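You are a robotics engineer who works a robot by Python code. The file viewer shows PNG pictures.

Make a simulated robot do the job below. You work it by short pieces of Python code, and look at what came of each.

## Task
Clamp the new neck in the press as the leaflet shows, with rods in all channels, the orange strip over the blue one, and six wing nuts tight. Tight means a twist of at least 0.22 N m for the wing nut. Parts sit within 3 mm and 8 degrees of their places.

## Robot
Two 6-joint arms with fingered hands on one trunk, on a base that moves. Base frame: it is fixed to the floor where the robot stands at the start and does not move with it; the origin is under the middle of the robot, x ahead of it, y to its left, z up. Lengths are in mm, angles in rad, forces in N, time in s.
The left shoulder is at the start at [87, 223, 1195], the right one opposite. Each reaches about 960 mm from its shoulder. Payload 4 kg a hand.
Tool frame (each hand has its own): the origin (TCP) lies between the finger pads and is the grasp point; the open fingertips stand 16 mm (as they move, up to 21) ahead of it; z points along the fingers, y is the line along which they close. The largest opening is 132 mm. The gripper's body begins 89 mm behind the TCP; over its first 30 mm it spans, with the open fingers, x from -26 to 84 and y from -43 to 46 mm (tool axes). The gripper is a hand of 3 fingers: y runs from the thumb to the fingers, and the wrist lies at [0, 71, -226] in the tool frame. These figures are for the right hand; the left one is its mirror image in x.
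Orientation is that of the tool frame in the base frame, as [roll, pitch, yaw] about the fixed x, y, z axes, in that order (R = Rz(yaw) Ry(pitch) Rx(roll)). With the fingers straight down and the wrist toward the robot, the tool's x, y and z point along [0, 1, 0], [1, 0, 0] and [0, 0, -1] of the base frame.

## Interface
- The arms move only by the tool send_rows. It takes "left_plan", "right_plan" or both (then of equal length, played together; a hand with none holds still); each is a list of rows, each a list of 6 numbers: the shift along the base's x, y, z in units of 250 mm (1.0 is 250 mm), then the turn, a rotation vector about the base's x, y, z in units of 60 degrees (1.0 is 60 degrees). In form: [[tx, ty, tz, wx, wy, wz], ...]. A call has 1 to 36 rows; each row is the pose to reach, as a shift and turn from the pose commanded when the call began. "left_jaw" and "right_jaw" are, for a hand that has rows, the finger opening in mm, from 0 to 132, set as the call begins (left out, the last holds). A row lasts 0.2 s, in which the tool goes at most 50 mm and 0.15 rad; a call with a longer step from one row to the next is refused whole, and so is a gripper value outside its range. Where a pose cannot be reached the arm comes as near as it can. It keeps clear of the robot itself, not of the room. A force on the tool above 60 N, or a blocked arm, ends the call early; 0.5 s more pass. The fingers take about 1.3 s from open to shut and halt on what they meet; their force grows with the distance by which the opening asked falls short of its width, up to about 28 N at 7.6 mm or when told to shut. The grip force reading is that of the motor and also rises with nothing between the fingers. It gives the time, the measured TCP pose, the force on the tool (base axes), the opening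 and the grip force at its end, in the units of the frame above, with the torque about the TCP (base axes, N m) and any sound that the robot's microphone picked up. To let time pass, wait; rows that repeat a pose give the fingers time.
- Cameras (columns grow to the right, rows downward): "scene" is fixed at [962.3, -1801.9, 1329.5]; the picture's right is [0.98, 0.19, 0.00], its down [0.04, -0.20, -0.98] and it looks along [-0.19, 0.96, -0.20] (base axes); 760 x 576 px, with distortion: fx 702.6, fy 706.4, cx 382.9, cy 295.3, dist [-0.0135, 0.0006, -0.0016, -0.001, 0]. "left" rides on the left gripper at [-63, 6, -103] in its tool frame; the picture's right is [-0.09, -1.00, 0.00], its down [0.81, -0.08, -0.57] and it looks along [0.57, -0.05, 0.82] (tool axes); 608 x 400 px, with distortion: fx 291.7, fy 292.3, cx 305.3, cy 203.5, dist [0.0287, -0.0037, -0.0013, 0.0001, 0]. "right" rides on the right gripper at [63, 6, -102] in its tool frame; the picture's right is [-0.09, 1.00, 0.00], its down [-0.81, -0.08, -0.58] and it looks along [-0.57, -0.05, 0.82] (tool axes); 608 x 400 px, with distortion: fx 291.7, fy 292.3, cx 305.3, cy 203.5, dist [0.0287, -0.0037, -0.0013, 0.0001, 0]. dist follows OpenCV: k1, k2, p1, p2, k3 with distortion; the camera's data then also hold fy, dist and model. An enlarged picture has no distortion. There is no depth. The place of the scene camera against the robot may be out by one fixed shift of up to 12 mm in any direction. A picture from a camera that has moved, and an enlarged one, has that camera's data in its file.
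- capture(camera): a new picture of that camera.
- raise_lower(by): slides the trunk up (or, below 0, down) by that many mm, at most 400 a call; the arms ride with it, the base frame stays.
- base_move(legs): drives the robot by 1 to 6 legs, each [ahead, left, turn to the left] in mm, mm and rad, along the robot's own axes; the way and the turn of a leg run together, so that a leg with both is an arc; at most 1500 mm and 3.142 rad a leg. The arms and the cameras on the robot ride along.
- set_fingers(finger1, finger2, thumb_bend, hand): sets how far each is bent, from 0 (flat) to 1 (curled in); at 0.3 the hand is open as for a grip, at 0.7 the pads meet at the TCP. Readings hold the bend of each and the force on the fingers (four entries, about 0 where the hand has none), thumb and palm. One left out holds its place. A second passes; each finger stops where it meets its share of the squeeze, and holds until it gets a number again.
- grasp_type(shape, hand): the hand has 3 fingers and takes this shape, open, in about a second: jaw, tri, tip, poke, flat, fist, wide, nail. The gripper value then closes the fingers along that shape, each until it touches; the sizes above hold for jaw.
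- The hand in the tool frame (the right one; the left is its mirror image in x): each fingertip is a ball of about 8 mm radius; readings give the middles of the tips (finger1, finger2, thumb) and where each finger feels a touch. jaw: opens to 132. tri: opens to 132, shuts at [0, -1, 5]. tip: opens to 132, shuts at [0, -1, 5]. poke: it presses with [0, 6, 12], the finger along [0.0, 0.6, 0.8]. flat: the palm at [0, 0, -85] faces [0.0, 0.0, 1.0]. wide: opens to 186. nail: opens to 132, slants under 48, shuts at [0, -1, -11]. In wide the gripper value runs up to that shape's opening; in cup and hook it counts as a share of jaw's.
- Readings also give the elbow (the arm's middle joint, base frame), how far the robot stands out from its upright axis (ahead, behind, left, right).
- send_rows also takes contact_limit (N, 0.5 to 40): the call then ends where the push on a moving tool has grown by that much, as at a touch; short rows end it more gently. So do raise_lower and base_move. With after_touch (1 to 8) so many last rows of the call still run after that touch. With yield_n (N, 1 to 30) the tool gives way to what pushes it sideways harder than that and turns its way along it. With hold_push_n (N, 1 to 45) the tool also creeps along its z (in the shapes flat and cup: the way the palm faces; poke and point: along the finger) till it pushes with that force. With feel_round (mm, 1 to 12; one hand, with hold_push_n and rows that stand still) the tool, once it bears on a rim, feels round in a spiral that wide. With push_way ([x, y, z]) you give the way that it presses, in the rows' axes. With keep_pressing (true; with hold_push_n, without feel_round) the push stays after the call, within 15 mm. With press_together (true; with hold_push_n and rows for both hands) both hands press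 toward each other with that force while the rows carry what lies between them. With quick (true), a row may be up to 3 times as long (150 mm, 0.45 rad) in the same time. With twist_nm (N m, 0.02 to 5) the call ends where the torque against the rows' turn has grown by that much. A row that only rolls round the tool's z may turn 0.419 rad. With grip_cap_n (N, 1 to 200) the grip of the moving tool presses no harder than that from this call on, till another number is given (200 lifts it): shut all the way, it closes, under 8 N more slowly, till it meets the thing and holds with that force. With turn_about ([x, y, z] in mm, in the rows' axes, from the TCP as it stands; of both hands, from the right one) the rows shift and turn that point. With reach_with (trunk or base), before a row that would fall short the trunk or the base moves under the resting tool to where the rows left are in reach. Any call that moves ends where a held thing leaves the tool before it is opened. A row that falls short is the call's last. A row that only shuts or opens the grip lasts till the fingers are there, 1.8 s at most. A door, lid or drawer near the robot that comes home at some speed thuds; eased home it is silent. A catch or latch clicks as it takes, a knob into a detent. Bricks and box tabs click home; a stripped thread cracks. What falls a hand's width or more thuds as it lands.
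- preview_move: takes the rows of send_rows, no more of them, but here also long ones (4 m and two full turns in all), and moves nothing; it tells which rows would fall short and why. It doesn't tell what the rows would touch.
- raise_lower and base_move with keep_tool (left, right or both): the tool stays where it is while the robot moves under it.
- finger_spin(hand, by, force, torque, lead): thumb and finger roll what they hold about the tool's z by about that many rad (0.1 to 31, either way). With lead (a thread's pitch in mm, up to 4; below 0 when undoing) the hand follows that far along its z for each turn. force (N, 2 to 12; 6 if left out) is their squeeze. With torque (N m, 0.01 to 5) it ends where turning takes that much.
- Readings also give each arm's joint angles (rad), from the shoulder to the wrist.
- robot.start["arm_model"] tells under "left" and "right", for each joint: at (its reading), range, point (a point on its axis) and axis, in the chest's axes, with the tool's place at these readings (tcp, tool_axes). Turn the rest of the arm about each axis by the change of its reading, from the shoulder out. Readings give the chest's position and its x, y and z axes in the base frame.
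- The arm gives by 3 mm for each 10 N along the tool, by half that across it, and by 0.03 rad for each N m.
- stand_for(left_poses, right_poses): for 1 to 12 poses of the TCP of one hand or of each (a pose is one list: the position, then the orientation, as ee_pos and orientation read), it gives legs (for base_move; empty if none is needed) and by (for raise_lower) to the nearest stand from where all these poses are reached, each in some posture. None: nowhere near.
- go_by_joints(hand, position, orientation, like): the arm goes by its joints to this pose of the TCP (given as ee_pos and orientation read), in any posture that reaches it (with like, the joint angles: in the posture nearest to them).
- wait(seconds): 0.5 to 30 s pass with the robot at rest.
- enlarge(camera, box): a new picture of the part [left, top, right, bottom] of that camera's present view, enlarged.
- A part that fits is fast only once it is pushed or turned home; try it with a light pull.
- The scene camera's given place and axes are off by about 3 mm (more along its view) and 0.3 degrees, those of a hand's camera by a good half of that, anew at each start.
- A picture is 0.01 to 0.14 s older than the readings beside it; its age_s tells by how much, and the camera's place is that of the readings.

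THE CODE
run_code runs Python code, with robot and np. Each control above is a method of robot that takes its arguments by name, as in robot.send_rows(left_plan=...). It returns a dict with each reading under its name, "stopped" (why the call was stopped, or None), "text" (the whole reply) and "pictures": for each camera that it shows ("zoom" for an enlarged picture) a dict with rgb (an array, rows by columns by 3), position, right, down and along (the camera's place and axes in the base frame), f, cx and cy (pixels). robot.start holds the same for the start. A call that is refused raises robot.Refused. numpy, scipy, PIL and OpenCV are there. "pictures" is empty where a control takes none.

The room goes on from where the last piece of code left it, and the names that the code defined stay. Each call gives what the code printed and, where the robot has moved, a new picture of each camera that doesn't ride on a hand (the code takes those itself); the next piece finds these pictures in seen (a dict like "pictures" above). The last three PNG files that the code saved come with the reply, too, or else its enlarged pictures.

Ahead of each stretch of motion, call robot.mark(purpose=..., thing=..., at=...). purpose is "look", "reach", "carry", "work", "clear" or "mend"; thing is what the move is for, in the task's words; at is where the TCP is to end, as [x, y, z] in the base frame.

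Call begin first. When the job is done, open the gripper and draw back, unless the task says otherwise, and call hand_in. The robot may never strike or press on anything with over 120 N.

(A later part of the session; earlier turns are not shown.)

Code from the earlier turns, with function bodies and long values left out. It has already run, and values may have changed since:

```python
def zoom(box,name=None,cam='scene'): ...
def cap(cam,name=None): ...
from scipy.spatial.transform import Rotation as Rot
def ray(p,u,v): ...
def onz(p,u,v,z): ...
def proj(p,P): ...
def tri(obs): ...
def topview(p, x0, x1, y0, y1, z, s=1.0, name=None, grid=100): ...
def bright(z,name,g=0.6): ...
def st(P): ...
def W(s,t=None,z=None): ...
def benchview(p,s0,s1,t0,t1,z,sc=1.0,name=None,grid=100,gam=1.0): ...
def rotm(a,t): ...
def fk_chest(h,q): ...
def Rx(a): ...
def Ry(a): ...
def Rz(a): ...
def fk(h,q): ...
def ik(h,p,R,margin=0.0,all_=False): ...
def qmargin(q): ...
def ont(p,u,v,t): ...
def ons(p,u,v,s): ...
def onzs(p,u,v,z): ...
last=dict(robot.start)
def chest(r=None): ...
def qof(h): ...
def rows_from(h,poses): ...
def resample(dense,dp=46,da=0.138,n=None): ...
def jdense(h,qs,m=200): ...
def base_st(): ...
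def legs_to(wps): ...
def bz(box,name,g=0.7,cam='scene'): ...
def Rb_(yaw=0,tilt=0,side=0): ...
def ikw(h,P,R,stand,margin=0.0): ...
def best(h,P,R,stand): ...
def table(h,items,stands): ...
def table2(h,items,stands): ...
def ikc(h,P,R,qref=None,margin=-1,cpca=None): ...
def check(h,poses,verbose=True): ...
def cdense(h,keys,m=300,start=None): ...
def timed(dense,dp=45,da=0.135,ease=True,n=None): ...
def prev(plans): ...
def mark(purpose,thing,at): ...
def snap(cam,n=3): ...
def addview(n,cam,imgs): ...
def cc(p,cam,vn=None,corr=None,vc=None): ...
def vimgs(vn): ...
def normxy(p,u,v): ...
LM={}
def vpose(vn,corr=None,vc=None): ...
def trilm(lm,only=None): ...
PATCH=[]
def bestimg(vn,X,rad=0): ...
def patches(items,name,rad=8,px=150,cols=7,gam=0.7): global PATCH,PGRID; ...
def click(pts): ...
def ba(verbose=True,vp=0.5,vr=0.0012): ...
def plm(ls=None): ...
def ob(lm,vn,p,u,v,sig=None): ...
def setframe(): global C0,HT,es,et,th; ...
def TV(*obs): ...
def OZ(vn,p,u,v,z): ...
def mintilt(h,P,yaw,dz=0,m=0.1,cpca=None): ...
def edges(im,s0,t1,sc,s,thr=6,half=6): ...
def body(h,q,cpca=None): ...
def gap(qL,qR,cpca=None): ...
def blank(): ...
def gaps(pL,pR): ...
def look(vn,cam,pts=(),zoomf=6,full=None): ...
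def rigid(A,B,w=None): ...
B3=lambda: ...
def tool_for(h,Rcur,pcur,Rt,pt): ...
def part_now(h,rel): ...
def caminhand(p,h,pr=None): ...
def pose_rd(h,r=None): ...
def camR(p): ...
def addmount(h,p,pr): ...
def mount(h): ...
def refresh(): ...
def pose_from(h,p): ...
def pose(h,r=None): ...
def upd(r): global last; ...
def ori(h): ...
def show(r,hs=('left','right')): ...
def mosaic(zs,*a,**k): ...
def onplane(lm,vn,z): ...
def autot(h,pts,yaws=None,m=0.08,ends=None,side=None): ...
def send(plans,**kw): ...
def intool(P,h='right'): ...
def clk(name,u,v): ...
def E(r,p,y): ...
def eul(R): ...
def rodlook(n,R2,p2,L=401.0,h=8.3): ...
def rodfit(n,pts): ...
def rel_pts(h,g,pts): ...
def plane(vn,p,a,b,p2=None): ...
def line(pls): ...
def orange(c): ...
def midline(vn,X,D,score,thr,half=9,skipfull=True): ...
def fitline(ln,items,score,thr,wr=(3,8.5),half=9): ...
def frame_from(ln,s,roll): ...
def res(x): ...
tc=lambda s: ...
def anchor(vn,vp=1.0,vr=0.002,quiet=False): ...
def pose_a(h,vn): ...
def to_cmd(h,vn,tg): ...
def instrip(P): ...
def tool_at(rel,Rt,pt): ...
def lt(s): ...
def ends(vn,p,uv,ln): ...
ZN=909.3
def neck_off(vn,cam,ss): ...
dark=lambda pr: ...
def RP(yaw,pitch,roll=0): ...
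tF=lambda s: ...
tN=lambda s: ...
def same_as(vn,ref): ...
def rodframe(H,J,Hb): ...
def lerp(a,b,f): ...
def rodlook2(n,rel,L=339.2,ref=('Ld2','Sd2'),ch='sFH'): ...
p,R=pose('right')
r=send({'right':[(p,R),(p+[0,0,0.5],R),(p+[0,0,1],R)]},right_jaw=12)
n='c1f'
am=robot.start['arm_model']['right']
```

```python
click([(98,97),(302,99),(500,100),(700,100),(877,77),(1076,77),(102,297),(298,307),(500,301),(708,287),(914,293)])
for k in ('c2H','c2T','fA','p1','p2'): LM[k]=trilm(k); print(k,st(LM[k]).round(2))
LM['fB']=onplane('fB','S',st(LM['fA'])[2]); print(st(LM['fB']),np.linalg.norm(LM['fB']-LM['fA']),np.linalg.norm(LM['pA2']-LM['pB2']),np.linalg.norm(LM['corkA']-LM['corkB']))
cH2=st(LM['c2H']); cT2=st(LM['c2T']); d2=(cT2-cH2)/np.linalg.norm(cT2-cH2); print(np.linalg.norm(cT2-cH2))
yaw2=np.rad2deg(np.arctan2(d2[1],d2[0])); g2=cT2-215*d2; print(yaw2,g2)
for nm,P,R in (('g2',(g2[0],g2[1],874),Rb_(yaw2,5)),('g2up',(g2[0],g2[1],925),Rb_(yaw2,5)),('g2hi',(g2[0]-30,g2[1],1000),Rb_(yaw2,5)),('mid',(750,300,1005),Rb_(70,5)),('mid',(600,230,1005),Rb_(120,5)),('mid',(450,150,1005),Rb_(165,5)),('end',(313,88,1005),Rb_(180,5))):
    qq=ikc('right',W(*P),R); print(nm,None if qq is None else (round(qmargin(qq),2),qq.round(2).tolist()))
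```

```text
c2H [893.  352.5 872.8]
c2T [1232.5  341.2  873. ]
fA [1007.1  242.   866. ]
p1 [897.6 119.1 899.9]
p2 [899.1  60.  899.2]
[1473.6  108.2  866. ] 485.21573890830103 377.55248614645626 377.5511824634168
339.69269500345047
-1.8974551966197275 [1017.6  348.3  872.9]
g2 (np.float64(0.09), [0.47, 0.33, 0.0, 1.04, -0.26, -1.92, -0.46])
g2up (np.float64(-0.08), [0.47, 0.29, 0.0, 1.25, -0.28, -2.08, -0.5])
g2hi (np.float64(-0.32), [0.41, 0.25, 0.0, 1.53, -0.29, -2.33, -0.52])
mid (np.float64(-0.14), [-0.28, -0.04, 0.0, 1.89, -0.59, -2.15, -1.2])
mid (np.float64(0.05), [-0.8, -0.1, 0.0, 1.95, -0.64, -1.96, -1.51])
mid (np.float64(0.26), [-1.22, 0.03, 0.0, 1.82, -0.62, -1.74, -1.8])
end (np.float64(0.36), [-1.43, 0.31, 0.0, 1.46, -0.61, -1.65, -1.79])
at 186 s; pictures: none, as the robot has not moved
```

```python
print(onplane('fB','S',866.0)); LM['fB']=W(onplane('fB','S',866.0)); print(np.linalg.norm(LM['fB']-LM['fA']))
def shoulder(h):
    cp,ca=chest(); return cp+ca@np.array([87,180 if h=='left' else -180,0.])
def lean_min(h,P,R0,m=0.1,verbose=True,cpca=None):
    X=W(*P); a=X-shoulder(h); a[2]=0; a/=np.linalg.norm(a); ax=np.cross(a,[0,0,1.])
    for l in np.arange(0,50,1.):
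        R=Rot.from_rotvec(np.deg2rad(l)*ax).as_matrix()@R0; q=ikc(h,X,R,cpca=cpca)
        if q is not None and qmargin(q)>=m and q[3]>0.4:
            if verbose: print('  ',np.round(P).tolist(),'lean',l,'z.a',round(float(R[:,2]@a),2),q.round(2).tolist())
            return X,R
    print('no lean for',P)
Rg2=Rb_(yaw2,5.5)
keys=[(W(313,113,960),Rb_(180,4)),(W(335,125,1005),Rb_(178,3))]+[lean_min('right',P,Rb_(y,4)) for P,y in (((430,180,1012),160),((580,280,1005),118),((770,350,985),62),((945,355,945),14))]+[(W(g2[0]-3,g2[1],903),Rb_(yaw2,8))]
pl=timed(cdense('right',keys),dp=46,da=0.14); m,q=check('right',pl); g=gaps([],pl); ok=prev({'right':pl})
print([st(p).round(0).tolist() for p,R in pl])
```

```text
[1374.  155.  866.]
377.03832455229366
   [430, 180, 1012] lean 0.0 z.a -0.01 [-1.18, 0.12, 0.0, 1.73, -0.64, -1.77, -1.77]
   [580, 280, 1005] lean 3.0 z.a 0.06 [-0.76, 0.01, 0.0, 1.83, -0.65, -1.91, -1.48]
   [770, 350, 985] lean 17.0 z.a 0.32 [-0.24, -0.08, 0.0, 1.87, -0.56, -1.9, -0.92]
   [945, 355, 945] lean 19.0 z.a 0.38 [0.25, 0.0, 0.0, 1.67, -0.36, -1.9, -0.51]
  right: 28 rows, min margin 0.02 at 27, max dq 0.17, elbow z>= 1178, end q [0.47, 0.26, 0.0, 1.23, -0.25, -1.99, -0.48]
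  arm gap 41 at 0
every row is in reach
[[313.0, 113.0, 952.0], [324.0, 119.0, 993.0], [358.0, 138.0, 1009.0], [396.0, 160.0, 1011.0], [432.0, 181.0, 1012.0], [463.0, 202.0, 1011.0], [491.0, 223.0, 1010.0], [518.0, 242.0, 1009.0], [543.0, 259.0, 1007.0], [569.0, 275.0, 1006.0], [596.0, 288.0, 1004.0], [622.0, 301.0, 1002.0], [647.0, 313.0, 1000.0], [671.0, 324.0, 997.0], [696.0, 334.0, 995.0], [721.0, 342.0, 992.0], [747.0, 347.0, 988.0], [774.0, 350.0, 984.0], [801.0, 351.0, 980.0], [829.0, 353.0, 975.0], [857.0, 354.0, 969.0], [886.0, 354.0, 963.0], [915.0, 355.0, 955.0], [945.0, 355.0, 945.0], [973.0, 354.0, 932.0], [996.0, 351.0, 918.0], [1009.0, 349.0, 907.0], [1015.0, 348.0, 903.0]]
at 186 s; pictures: scene
```

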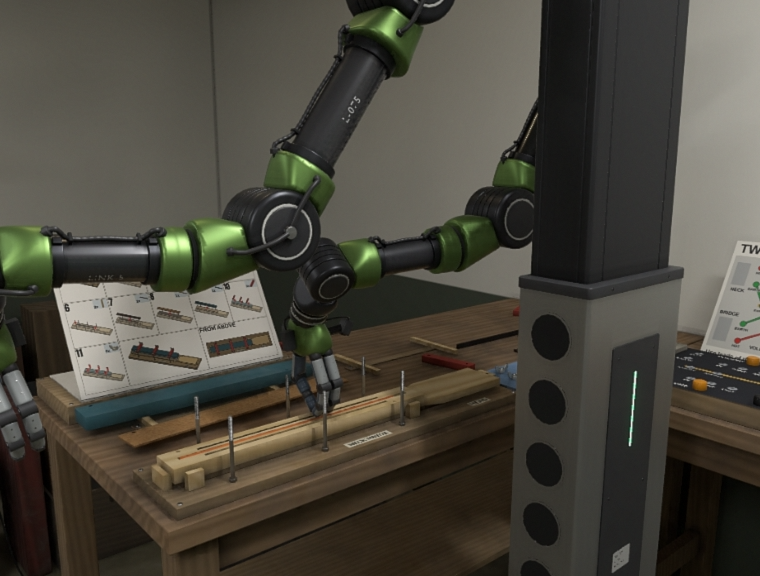

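```python
keys[-1]=(W(g2[0]-2,g2[1]-1,903),Rb_(yaw2,11))
pl=timed(cdense('right',keys),dp=46,da=0.14); m,q=check('right',pl); g=gaps([],pl); ok=prev({'right':pl})
if ok and g>15:
    mark('reach','second carbon rod',W(g2[0],g2[1],874)); r=send({'right':pl},right_jaw=20)
    look('Rh2','right',[LM[k] for k in ('c2T','fB','b3N','b3F')]+[W(g2),W(g2+60*d2)])
    cap('right','b.png')
    patches([(k,'Rh2') for k in ('c2T','fB','b3N','b3F')],'a.png',rad=10,px=240,cols=4)
```

```text
right: 27 rows, min margin 0.05 at 26, max dq 0.17, elbow z>= 1178, end q [0.49, 0.22, 0.0, 1.28, -0.23, -1.96, -0.49]
  arm gap 41 at 0
every row is in reach
t 192.4 stopped: None base [ 581.8 -113.7] 0.1 chest z 1552.9
  right [1015.82, 346.37, 901.99] yaw/tilt/side [-1.63, 11.1, 0.42] F [-0.3, 0.0, 0.4] T [0.02, 0.01, 0.01] w 21.3 gf 0.1 q [0.48, 0.21, 0.0, 1.3, -0.23, -1.96, -0.49]
  >> ["right joints allow a turn about the tool's z of: [0.175, -2.443]"]
   miss right [0.23, -0.97, -1.01] mrad [1.4, -7.3, 3.3]
at 192 s; pictures: scene, b.png, a.png
```

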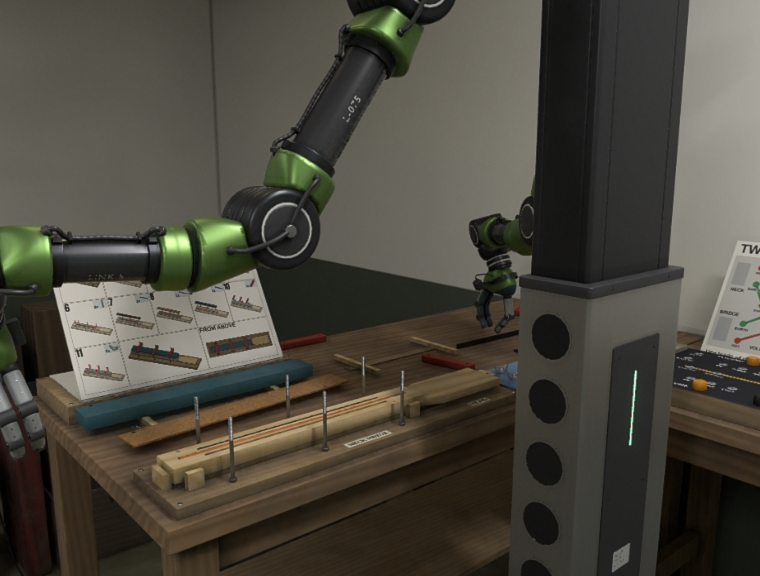

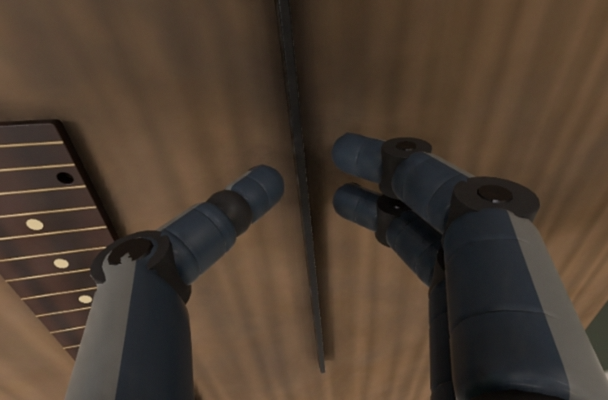

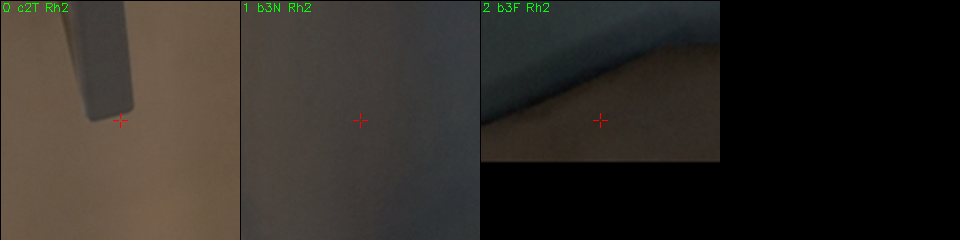

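```python
click([(112,117)])
look('Rh2','right',[LM['fA']]+[W(g2+k*d2) for k in (-50,-20,30,100)])
patches([('fA','Rh2')],'a.png',rad=10,px=240,cols=1)
mosaic(vimgs('Rh2'),960,1120,335,360,872.3,0.12,'b.png')
for s in (980,1020,1100): print(s,(cH2+(s-cH2[0])*d2/d2[0]).round(2))
```

```text
980 [980.  349.6 872.8]
1020 [1020.   348.3  872.9]
1100 [1100.   345.6  872.9]
at 192 s; pictures: a.png, b.png
```

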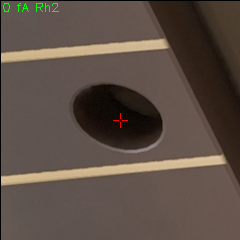

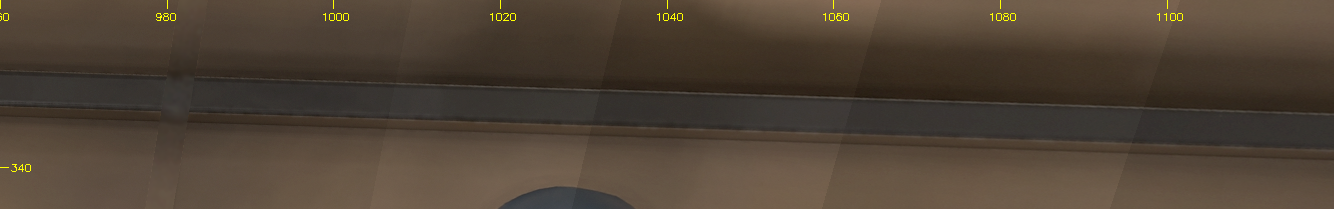

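```python
click([(116,118)]); anchor('Rh2')
b=to_cmd('right','Rh2',(W(g2[0],g2[1]+0.55,882),Rg2))
pl=[lerp(pose('right'),b,f) for f in (0.25,0.5,0.75,1)]+[(b[0]-[0,0,k],b[1]) for k in (3,5,6.5,7.7,8.9,10.1)]
check('right',pl)
r=send({'right':pl},right_jaw=14,contact_limit=2)
print(last['right_fingertips'],last.get('right_touch'))
bz([200,80,420,240],'b.png',0.6,'right')
```

```text
Rh2 2 pts [0.42, 0.12, -0.23] [-0.0, 0.5, -0.5] res [0.1, -0.0, -0.0, 0.0]
  right: 10 rows, min margin 0.05 at 0, max dq 0.05, elbow z>= 1198, end q [0.47, 0.32, 0.0, 1.05, -0.25, -1.91, -0.45]
t 194.8 stopped: stopped in row 9 (right hand): the force on the tool changed by as much as was asked; the commanded pose now lies on the row's line, as far along as the tool got base [ 581.7 -113.6] 0.1 chest z 1552.8
  right [1017.96, 350.82, 875.73] yaw/tilt/side [-2.13, 5.19, 0.07] F [-0.0, -0.9, 0.9] T [-0.02, -0.02, -0.01] w 13.9 gf 0.0 q [0.46, 0.32, 0.0, 1.07, -0.26, -1.93, -0.45]
  >> ["right joints allow a turn about the tool's z of: [3.491, -2.443]", "stopped in row 9 (right hand): the force on the tool changed by as much as was asked; the commanded pose now lies on the row's line, as far along as the tool got"]
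   miss right [0.39, 2.33, 4.17] mrad [-5.3, -1.1, -3.5]
[[11.2, 15.6, 5.5], [-11.9, 15.0, 4.6], [0.4, -16.1, 4.3]] [None, None, [0.6, -16.9, 15.8]]
at 195 s; pictures: scene, b.png
```

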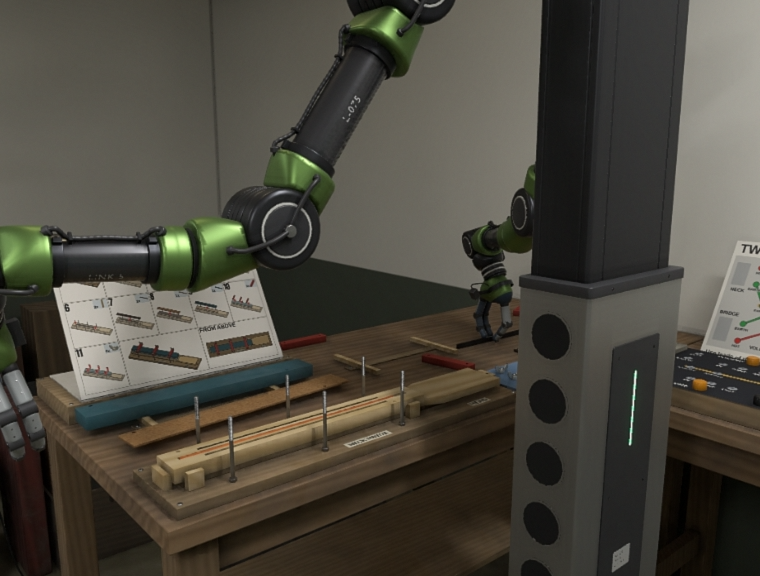

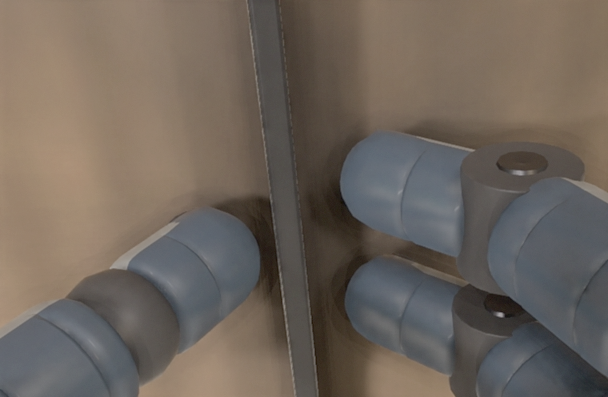

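```python
p,R=pose('right'); b=(W(st(p)+[0,-0.8,-1.2]),R)
r=send({'right':[b]*3},right_jaw=0,grip_cap_n=14)
print(last['right_fingertips'],last.get('right_touch'),last['right_finger forces'])
bz([200,80,420,240],'b.png',0.6,'right')
look('Si2','scene',[LM['c2H'],W(g2)]); same_as('Si2','Sd2'); LM['tmp']=W(g2)
look('Li2','left',[LM['c2H'],W(g2),LM['c2T']]); same_as('Li2','Ld2')
patches([(k,v) for v in ('Si2','Li2') for k in ('c2H','tmp')],'a.png',rad=20,px=300,cols=4,gam=0.5)
```

```text
t 196.5 stopped: None base [ 581.7 -113.6] 0.1 chest z 1552.8
  right [1018.79, 348.29, 874.97] yaw/tilt/side [-2.03, 5.28, 0.0] F [-0.1, 0.2, -0.4] T [0.0, -0.02, 0.0] w 2.9 gf 13.8 q [0.47, 0.31, 0.0, 1.07, -0.26, -1.93, -0.45]
  >> ["right joints allow a turn about the tool's z of: [3.491, -2.443]"]
   miss right [0.83, -1.72, 0.44] mrad [1.6, 1.0, 1.9]
[[12.7, 6.5, 5.3], [-12.1, 6.7, 5.2], [0.6, -9.6, 3.1]] [[11.7, 1.3, 3.6], [-11.8, 1.1, 3.8], [-0.5, -3.3, 3.8]] [6.0, 6.1, 0.0, 0.1, 11.9, 0.0]
at 197 s; pictures: scene, b.png, a.png
```

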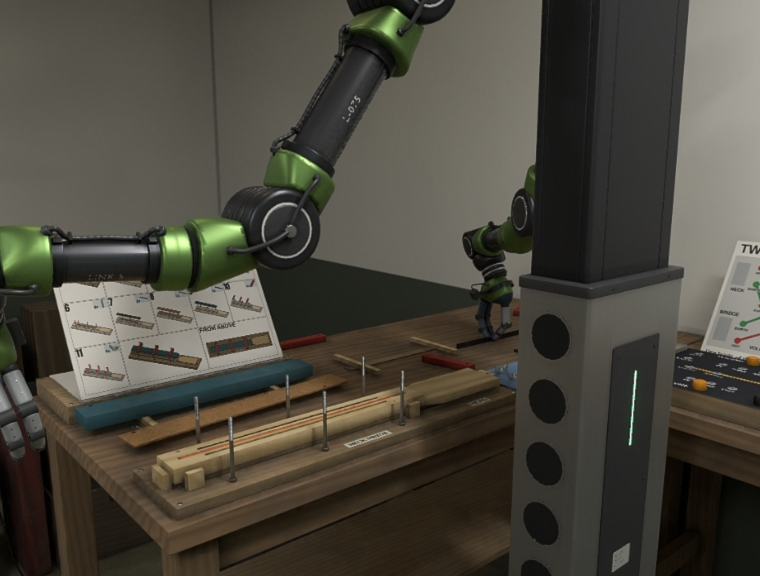

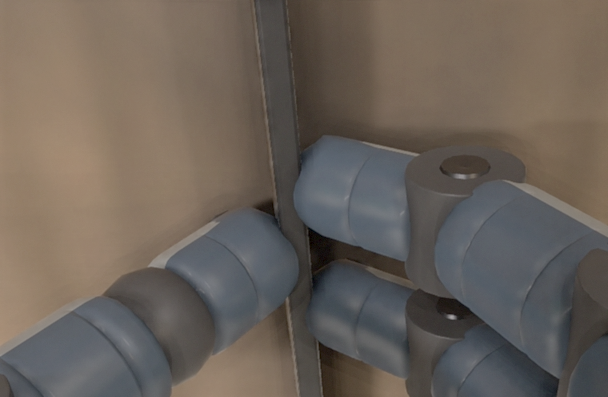

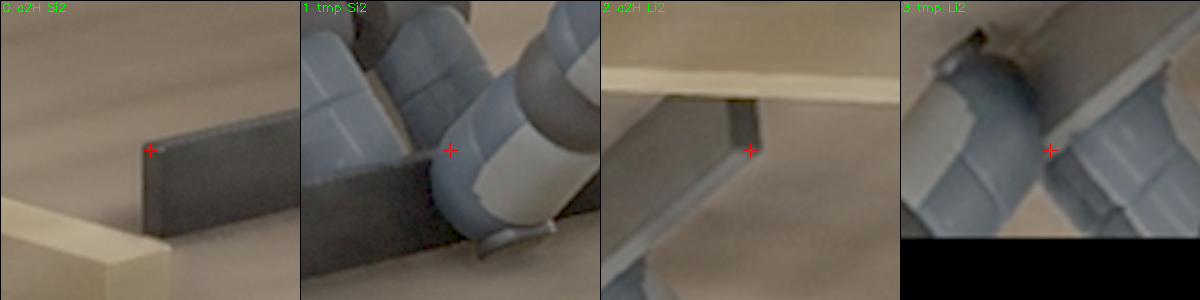

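```python
G2=pose('right'); cT2b=cT2.copy()
rel2=(G2,RP(180+yaw2,0,0),cT2b)
hov=tool_at(rel2,RP(-0.12,1.5,0),(100.8,tN(100),ZN+12+10)); hs=st(hov[0]); print(hs)
Rl=tool_at(rel2,RP(-0.12,0),(0,0,0))[1]
keys=[(W(st(G2[0])+[0,0,22]),Rb_(yaw2,12)),(W(1005,352,930),Rb_(2,21))]+[lean_min('right',P,Rb_(y,5)) for P,y in (((930,360,965),18),((770,345,995),64),((590,265,1012),120),((440,150,1015),163))]+[(W(hs[0]+28,hs[1]+4,1005),Rl),(W(hs[0]+3,hs[1],970),Rl),hov]
pl=timed(cdense('right',keys),dp=46,da=0.135); m,q=check('right',pl); g=gaps([],pl); ok=prev({'right':pl})
def part_along(rel,pl,pts):
    (p0,R0),Rp,pp=rel; X=[W(Rp@np.array(v,float)+pp) for v in pts]
    return np.array([[st(R@R0.T@(x-p0)+p) for x in X] for p,R in pl])
A=part_along(rel2,pl,[(k,0,-12) for k in np.linspace(0,340,69)])
bolts=np.array([[s,t] for s in (119,279,439) for t in (47.9,151.9)])
def boltgap(P):
    dh=np.linalg.norm(P[:,None,:2]-bolts[None],axis=2)-3; dz=np.maximum(P[:,None,2]-974.2,0); return np.hypot(np.maximum(dh,0),dz).min()
for (p,R),a in zip(pl,A): print(st(p).round(0),a[0].round(0),a[-1].round(0),round(boltgap(a)))
```

```text
[314.5  87.7 938.9]
   [930, 360, 965] lean 21.0 z.a 0.42 [0.21, -0.03, 0.0, 1.76, -0.38, -1.9, -0.54]
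   [770, 345, 995] lean 17.0 z.a 0.33 [-0.24, -0.1, 0.0, 1.92, -0.56, -1.9, -0.96]
   [590, 265, 1012] lean 4.0 z.a 0.07 [-0.77, -0.05, 0.0, 1.92, -0.65, -1.9, -1.51]
   [440, 150, 1015] lean 0.0 z.a -0.02 [-1.23, 0.06, 0.0, 1.81, -0.63, -1.79, -1.78]
  right: 30 rows, min margin 0.07 at 0, max dq 0.20, elbow z>= 1177, end q [-1.43, 0.33, 0.0, 1.23, -0.61, -1.51, -1.69]
  arm gap 34 at 28
every row is in reach
[1019.  348.  890.] [1233.  343.  876.] [893. 353. 875.] 493
[1014.  350.  914.] [1228.  351.  898.] [888. 353. 902.] 489
[997. 353. 937.] [1210.  371.  932.] [871. 349. 920.] 472
[971. 357. 951.] [1182.  392.  968.] [848. 344. 920.] 449
[940. 360. 962.] [1145.  414.  997.] [823. 335. 920.] 422
[909. 360. 971.] [1104.  440. 1011.] [797. 320. 926.] 393
[881. 358. 977.] [1063.  463. 1020.] [776. 303. 931.] 367
[855. 356. 982.] [1020.  484. 1027.] [759. 287. 935.] 344
[829. 353. 987.] [ 976.  503. 1032.] [744. 272. 939.] 325
[804. 350. 990.] [ 930.  518. 1035.] [731. 258. 943.] 307
[779. 346. 994.] [ 881.  530. 1038.] [719. 245. 947.] 292
[754. 342. 997.] [ 831.  537. 1039.] [709. 233. 951.] 278
[ 730.  335. 1000.] [ 780.  540. 1038.] [700. 220. 956.] 266
[ 706.  326. 1003.] [ 730.  537. 1035.] [692. 207. 962.] 256
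[ 683.  316. 1005.] [ 679.  529. 1031.] [685. 195. 968.] 246
[ 660.  305. 1007.] [ 629.  516. 1026.] [678. 183. 975.] 238
[ 637.  292. 1009.] [ 579.  498. 1021.] [670. 173. 980.] 226
[ 613.  278. 1011.] [ 530.  476. 1016.] [662. 164. 986.] 208
[ 589.  264. 1012.] [ 480.  449. 1013.] [652. 157. 989.] 185
[ 564.  248. 1013.] [ 433.  417. 1010.] [641. 150. 992.] 157
[ 540.  230. 1013.] [ 388.  381. 1007.] [630. 142. 995.] 127
[ 516.  210. 1014.] [ 345.  339. 1005.] [617. 135. 997.] 94
[ 491.  189. 1015.] [ 304.  294. 1003.] [600. 127. 999.] 61
[ 462.  166. 1015.] [ 264.  246. 1001.] [ 579.  119. 1001.] 33
[ 429.  142. 1015.] [ 222.  196. 1001.] [ 551.  111. 1001.] 28
[ 394.  118. 1013.] [182. 144. 999.] [519. 103. 999.] 30
[ 355.   96. 1008.] [141.  99. 994.] [481.  94. 994.] 48
[322.  88. 983.] [108.  89. 969.] [448.  88. 969.] 37
[315.  88. 952.] [101.  88. 936.] [441.  87. 940.] 37
[314.  88. 939.] [101.  88. 919.] [441.  87. 928.] 37
at 197 s; pictures: scene
```

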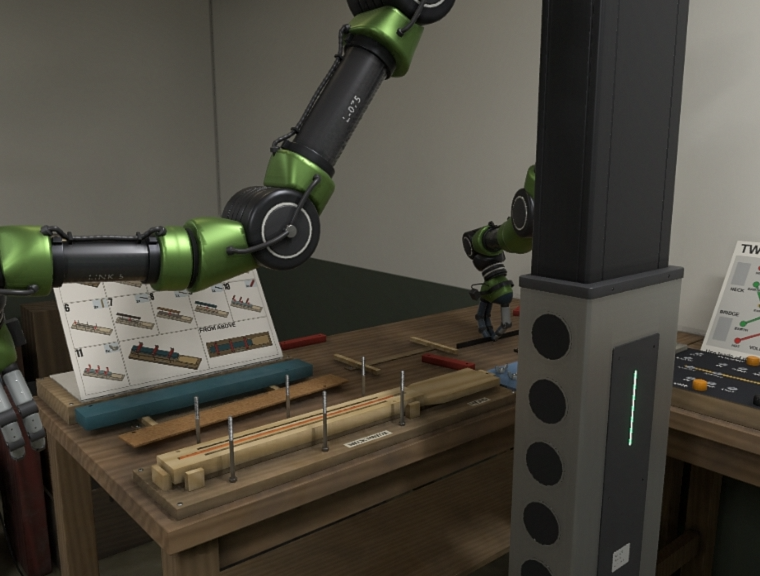

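```python
hov=tool_at(rel2,RP(-0.12,1.5,-1.1),(100.8,tN(100),ZN+12+11)); keys[-1]=hov
pl=timed(cdense('right',keys),dp=46,da=0.135); pl=pl[:-1]+[lerp(pl[-2],pl[-1],0.7),pl[-1]]; g=gaps([],pl); ok=prev({'right':pl})
if ok and g>15:
    mark('carry','second carbon rod',hov[0]+[0,0,-14]); r=send({'right':pl})
    print(last.get('right_touch'),last['right_finger forces'])
    n='c2a'; R2,p2=part_now('right',rel2)
    for k,v in (('H',(0,0,0)),('Hb',(0,0,-12)),('J',(339.2,0,0))): LM[n+k]=W(R2@np.array(v)+p2)
    pts=[LM[n+k] for k in ('H','Hb','J')]
    look('L'+n,'left',pts); look('S'+n,'scene',pts); same_as('L'+n,'Ld2'); same_as('S'+n,'Sd2')
    patches([(n+k,c+n) for c in 'LS' for k in ('H','Hb','J')],'a.png',rad=13,px=300,cols=3)
```

```text
arm gap 34 at 28
every row is in reach
t 203.6 stopped: None base [ 581.8 -113.7] 0.1 chest z 1554.8
  right [313.49, 89.09, 939.86] yaw/tilt/side [179.39, 6.43, -1.8] F [0.4, -0.2, -0.7] T [-0.02, -0.01, 0.03] w 2.3 gf 14.2 q [-1.42, 0.34, 0.0, 1.23, -0.58, -1.51, -1.7]
  >> ["right joints allow a turn about the tool's z of: [1.222, -1.047]"]
   miss right [-0.99, 1.3, -0.05] mrad [-1.0, -5.1, -2.8]
[[11.7, 1.7, 4.5], [-12.3, 2.6, 3.3], [-0.1, -3.2, 3.8]] [5.9, 6.0, 0.1, 0.1, 11.7, 0.0]
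at 204 s; pictures: scene, a.png
```

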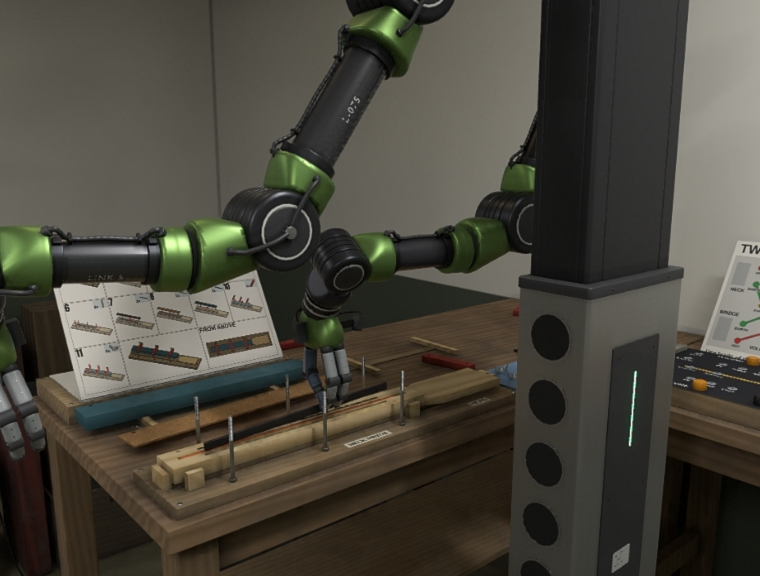

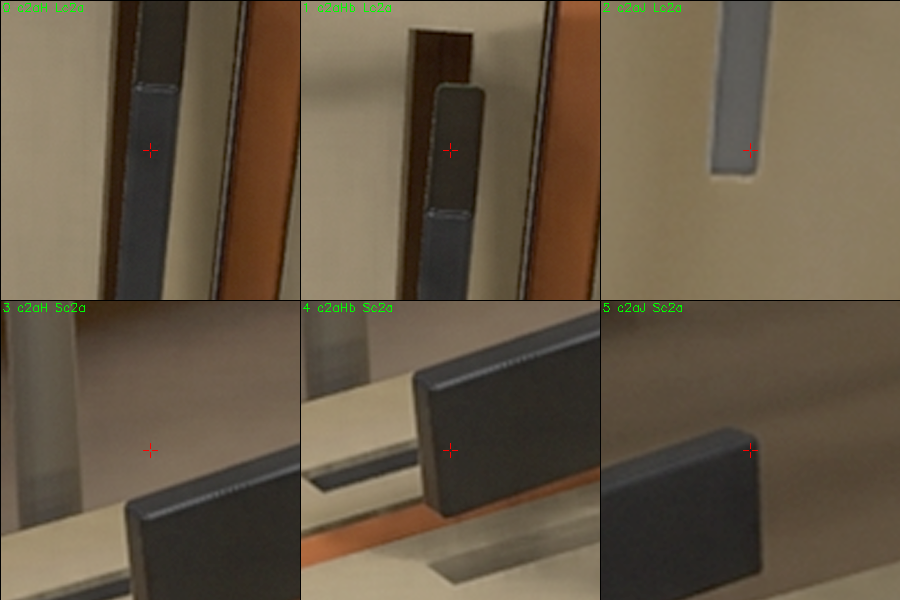

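```python
click([(157,86),(461,87),(734,173),(136,510),(433,510),(743,435)])
H,Hb,J=[st(trilm('c2a'+k)) for k in ('H','Hb','J')]; print(H,Hb,J,np.linalg.norm(J-H),tN(H[0]),tN(J[0]))
Rr=rodframe(H,J,Hb); rel2=(pose('right'),Rr,H)
print('rod top at grip', H+(st(pose('right')[0])[0]-H[0])/Rr[0,0]*Rr[:,0], st(pose('right')[0]))
```

```text
[ 98.3  90.2 925.9] [ 98.6  90.3 913.9] [437.   87.2 943.9] 339.19119048338894 88.18057883682302 87.45237101327817
yaw -0.51 pitch 3.04 roll 0.48 h 12.02
rod top at grip [313.5  88.3 937.4] [313.5  89.1 939.9]
at 204 s; pictures: none, as the robot has not moved
```

```python
b=tool_at(rel2,RP(-0.12,3.04,0.2),(100.3,tN(100),ZN+12+2.2))
pl=[lerp(pose('right'),b,f) for f in (0.5,1)]
r=send({'right':pl},contact_limit=3)
def rodlook3(n,rel):
    R2,p2=part_now('right',rel)
    for k,v in (('H',(0,0,0)),('Hb',(0,0,-12)),('J',(339.2,0,0))): LM[n+k]=W(R2@np.array(v)+p2)
    pts=[LM[n+k] for k in ('H','Hb','J')]
    look('L'+n,'left',pts); look('S'+n,'scene',pts); same_as('L'+n,'Ld2'); same_as('S'+n,'Sd2')
    patches([(n+k,c+n) for c in 'LS' for k in ('H','Hb','J')],'a.png',rad=10,px=300,cols=3)
rodlook3('c2b',rel2)
```

```text
t 204.4 stopped: None base [ 581.7 -113.6] 0.1 chest z 1554.7
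  right [315.58, 89.37, 940.19] yaw/tilt/side [179.77, 6.84, -1.51] F [0.2, 0.5, -0.3] T [0.01, -0.03, 0.05] w 2.3 gf 14.2 q [-1.42, 0.33, 0.0, 1.24, -0.58, -1.51, -1.71]
  >> ["right joints allow a turn about the tool's z of: [1.222, -1.047]"]
   miss right [0.12, 0.85, 2.78] mrad [-2.3, 5.2, -0.6]
at 204 s; pictures: scene, a.png
```

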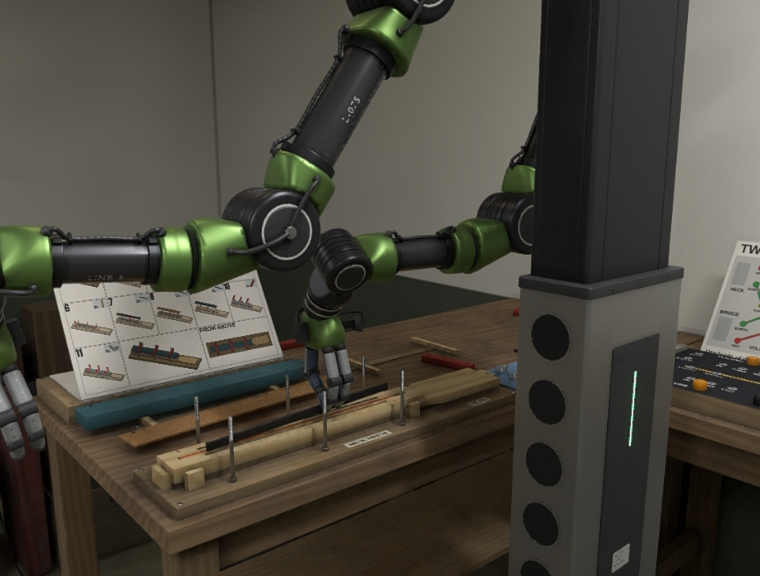

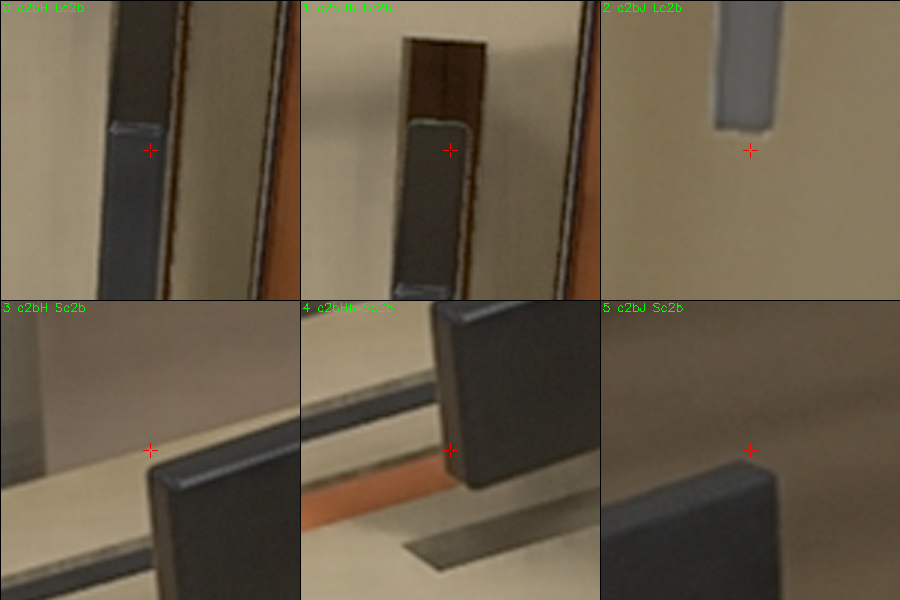

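```python
click([(138,126),(439,122),(744,128),(160,476),(459,481),(759,470)])
H,Hb,J=[st(trilm('c2b'+k)) for k in ('H','Hb','J')]; print(H,Hb,J,np.linalg.norm(J-H),tN(H[0]),tN(J[0]))
Rr=rodframe(H,J,Hb); rel2=(pose('right'),Rr,H)
top=H+(st(pose('right')[0])[0]-H[0])/Rr[0,0]*Rr[:,0]; print('rod top at grip', top, st(pose('right')[0]))
if abs(Hb[1]-tN(100))<0.5:
    p,R=pose('right'); dz=top[2]-(ZN+12+3.3); print(dz)
    pl=[(p-[0,0,dz*f],R) for f in (0.15,0.3,0.5,0.7,0.85,1)]
    r=send({'right':pl},contact_limit=3); print(last.get('right_touch'),last['right_finger forces'])
    rodlook2('c2c',rel2,ch='sNH')
```

```text
[100.5  88.2 925.7] [101.   88.3 913.4] [439.5  87.7 942.3] 339.4116883382973 88.17591448366939 87.44704640968646
yaw -0.08 pitch 2.79 roll 0.25 h 12.32
rod top at grip [315.6  87.9 936.2] [315.6  89.4 940.2]
11.630300876189267
t 206.0 stopped: None base [ 581.8 -113.7] 0.1 chest z 1554.7
  right [314.83, 88.12, 925.63] yaw/tilt/side [179.9, 6.91, -1.49] F [0.1, -0.9, -0.8] T [0.02, -0.03, -0.02] w 2.3 gf 14.1 q [-1.42, 0.33, 0.0, 1.2, -0.58, -1.47, -1.69]
  >> ["right joints allow a turn about the tool's z of: [4.887, -1.047]"]
   miss right [-0.75, -1.25, -2.94] mrad [-1.2, 0.2, 2.2]
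[[12.0, 0.7, 4.3], [-12.1, 1.4, 3.4], [-0.9, -3.1, 4.4]] [5.8, 5.8, 0.0, 0.0, 11.7, 0.1]
at 206 s; pictures: scene, a.png
```

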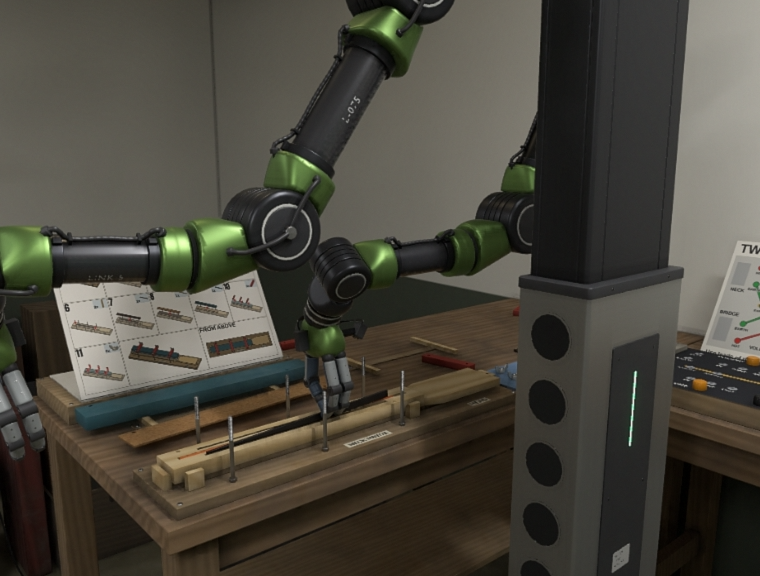

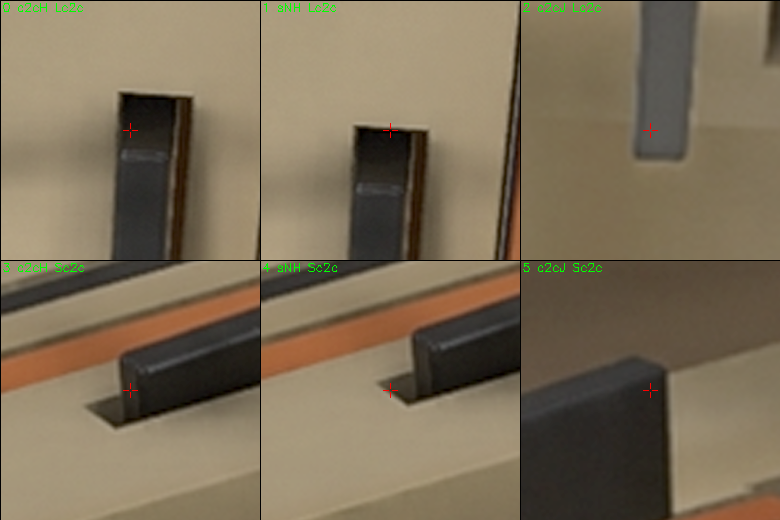

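```python
click([(144,154),(129,359),(660,158),(651,363)])
H,J=[st(trilm('c2c'+k)) for k in ('H','J')]; print(H,J)
Rr=rodframe(H,J,H-[0,0,12]); rel2=(pose('right'),Rr,H)
top=H+(st(pose('right')[0])[0]-H[0])/Rr[0,0]*Rr[:,0]; print(top)
b=tool_at(rel2,RP(-0.12,3.65,0),(97.3,tN(98),ZN+0.3)); print(st(b[0])-st(pose('right')[0]))
pl=[lerp(pose('right'),b,f) for f in (0.34,0.67,1)]
r=send({'right':pl},contact_limit=3); print(last.get('right_touch'),last['right_finger forces'])
rodlook2('c2d',rel2,ch='sNH')
```

```text
[100.3  87.7 913. ] [439.5  87.7 929.4]
yaw -0.0 pitch 2.76 roll 0.0 h 12.0
[314.8  87.7 923.4]
[-3.3  0.  -0.1]
t 206.9 stopped: None base [ 581.7 -113.6] 0.1 chest z 1554.7
  right [311.95, 87.26, 924.77] yaw/tilt/side [179.75, 6.83, -2.33] F [0.5, 0.2, -0.4] T [-0.03, 0.01, -0.01] w 2.8 gf 13.6 q [-1.42, 0.35, 0.0, 1.17, -0.58, -1.48, -1.69]
  >> ["right joints allow a turn about the tool's z of: [4.887, -1.047]"]
   miss right [0.39, -0.88, -0.76] mrad [1.5, 1.0, 1.2]
[[12.4, 1.5, 3.4], [-11.4, 0.9, 3.4], [0.7, -2.7, 4.3]] [6.4, 6.6, 0.0, 0.1, 13.0, 0.1]
at 207 s; pictures: scene, a.png
```

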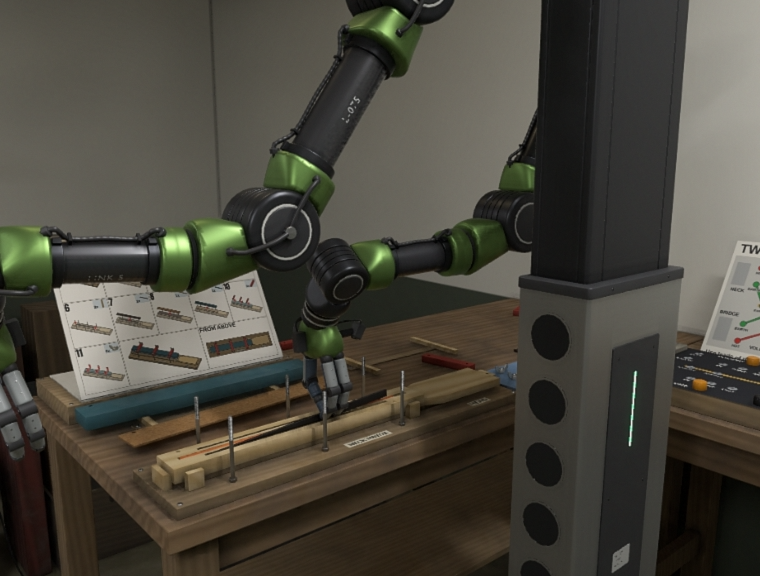

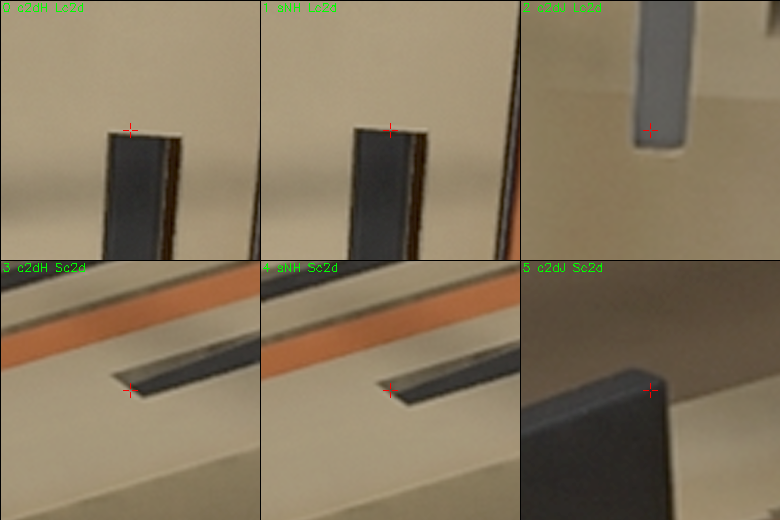

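```python
p,R=pose('right')
mark('clear','second carbon rod',p+[0,0,15])
r=send({'right':[(p,R),(p+[0,0,0.5],R),(p+[0,0,1],R)]},right_jaw=12)
n='c2e'
look('L'+n,'left',[LM['sNH'],LM['sNT'],LM['pA2']]); look('S'+n,'scene',[LM['sNH'],LM['sNT'],LM['pA2'],LM['pB2']]); same_as('L'+n,'Ld2'); same_as('S'+n,'Sd2')
patches([(k,c+n) for c in 'LS' for k in ('sNH','sNT','pA2','pB2')],'a.png',rad=12,px=300,cols=4,gam=0.5)
cap('left','b.png')
```

```text
t 208.4 stopped: None base [ 581.7 -113.6] 0.1 chest z 1554.7
  right [312.73, 88.15, 926.39] yaw/tilt/side [179.69, 6.79, -2.41] F [0.3, -0.1, 0.0] T [-0.02, -0.01, 0.01] w 11.8 gf 0.1 q [-1.42, 0.35, 0.0, 1.17, -0.58, -1.48, -1.69]
  >> ["right joints allow a turn about the tool's z of: [4.887, -1.047]"]
   miss right [0.78, 0.89, 0.62] mrad [0.6, -1.3, -0.8]
at 208 s; pictures: scene, a.png, b.png
```

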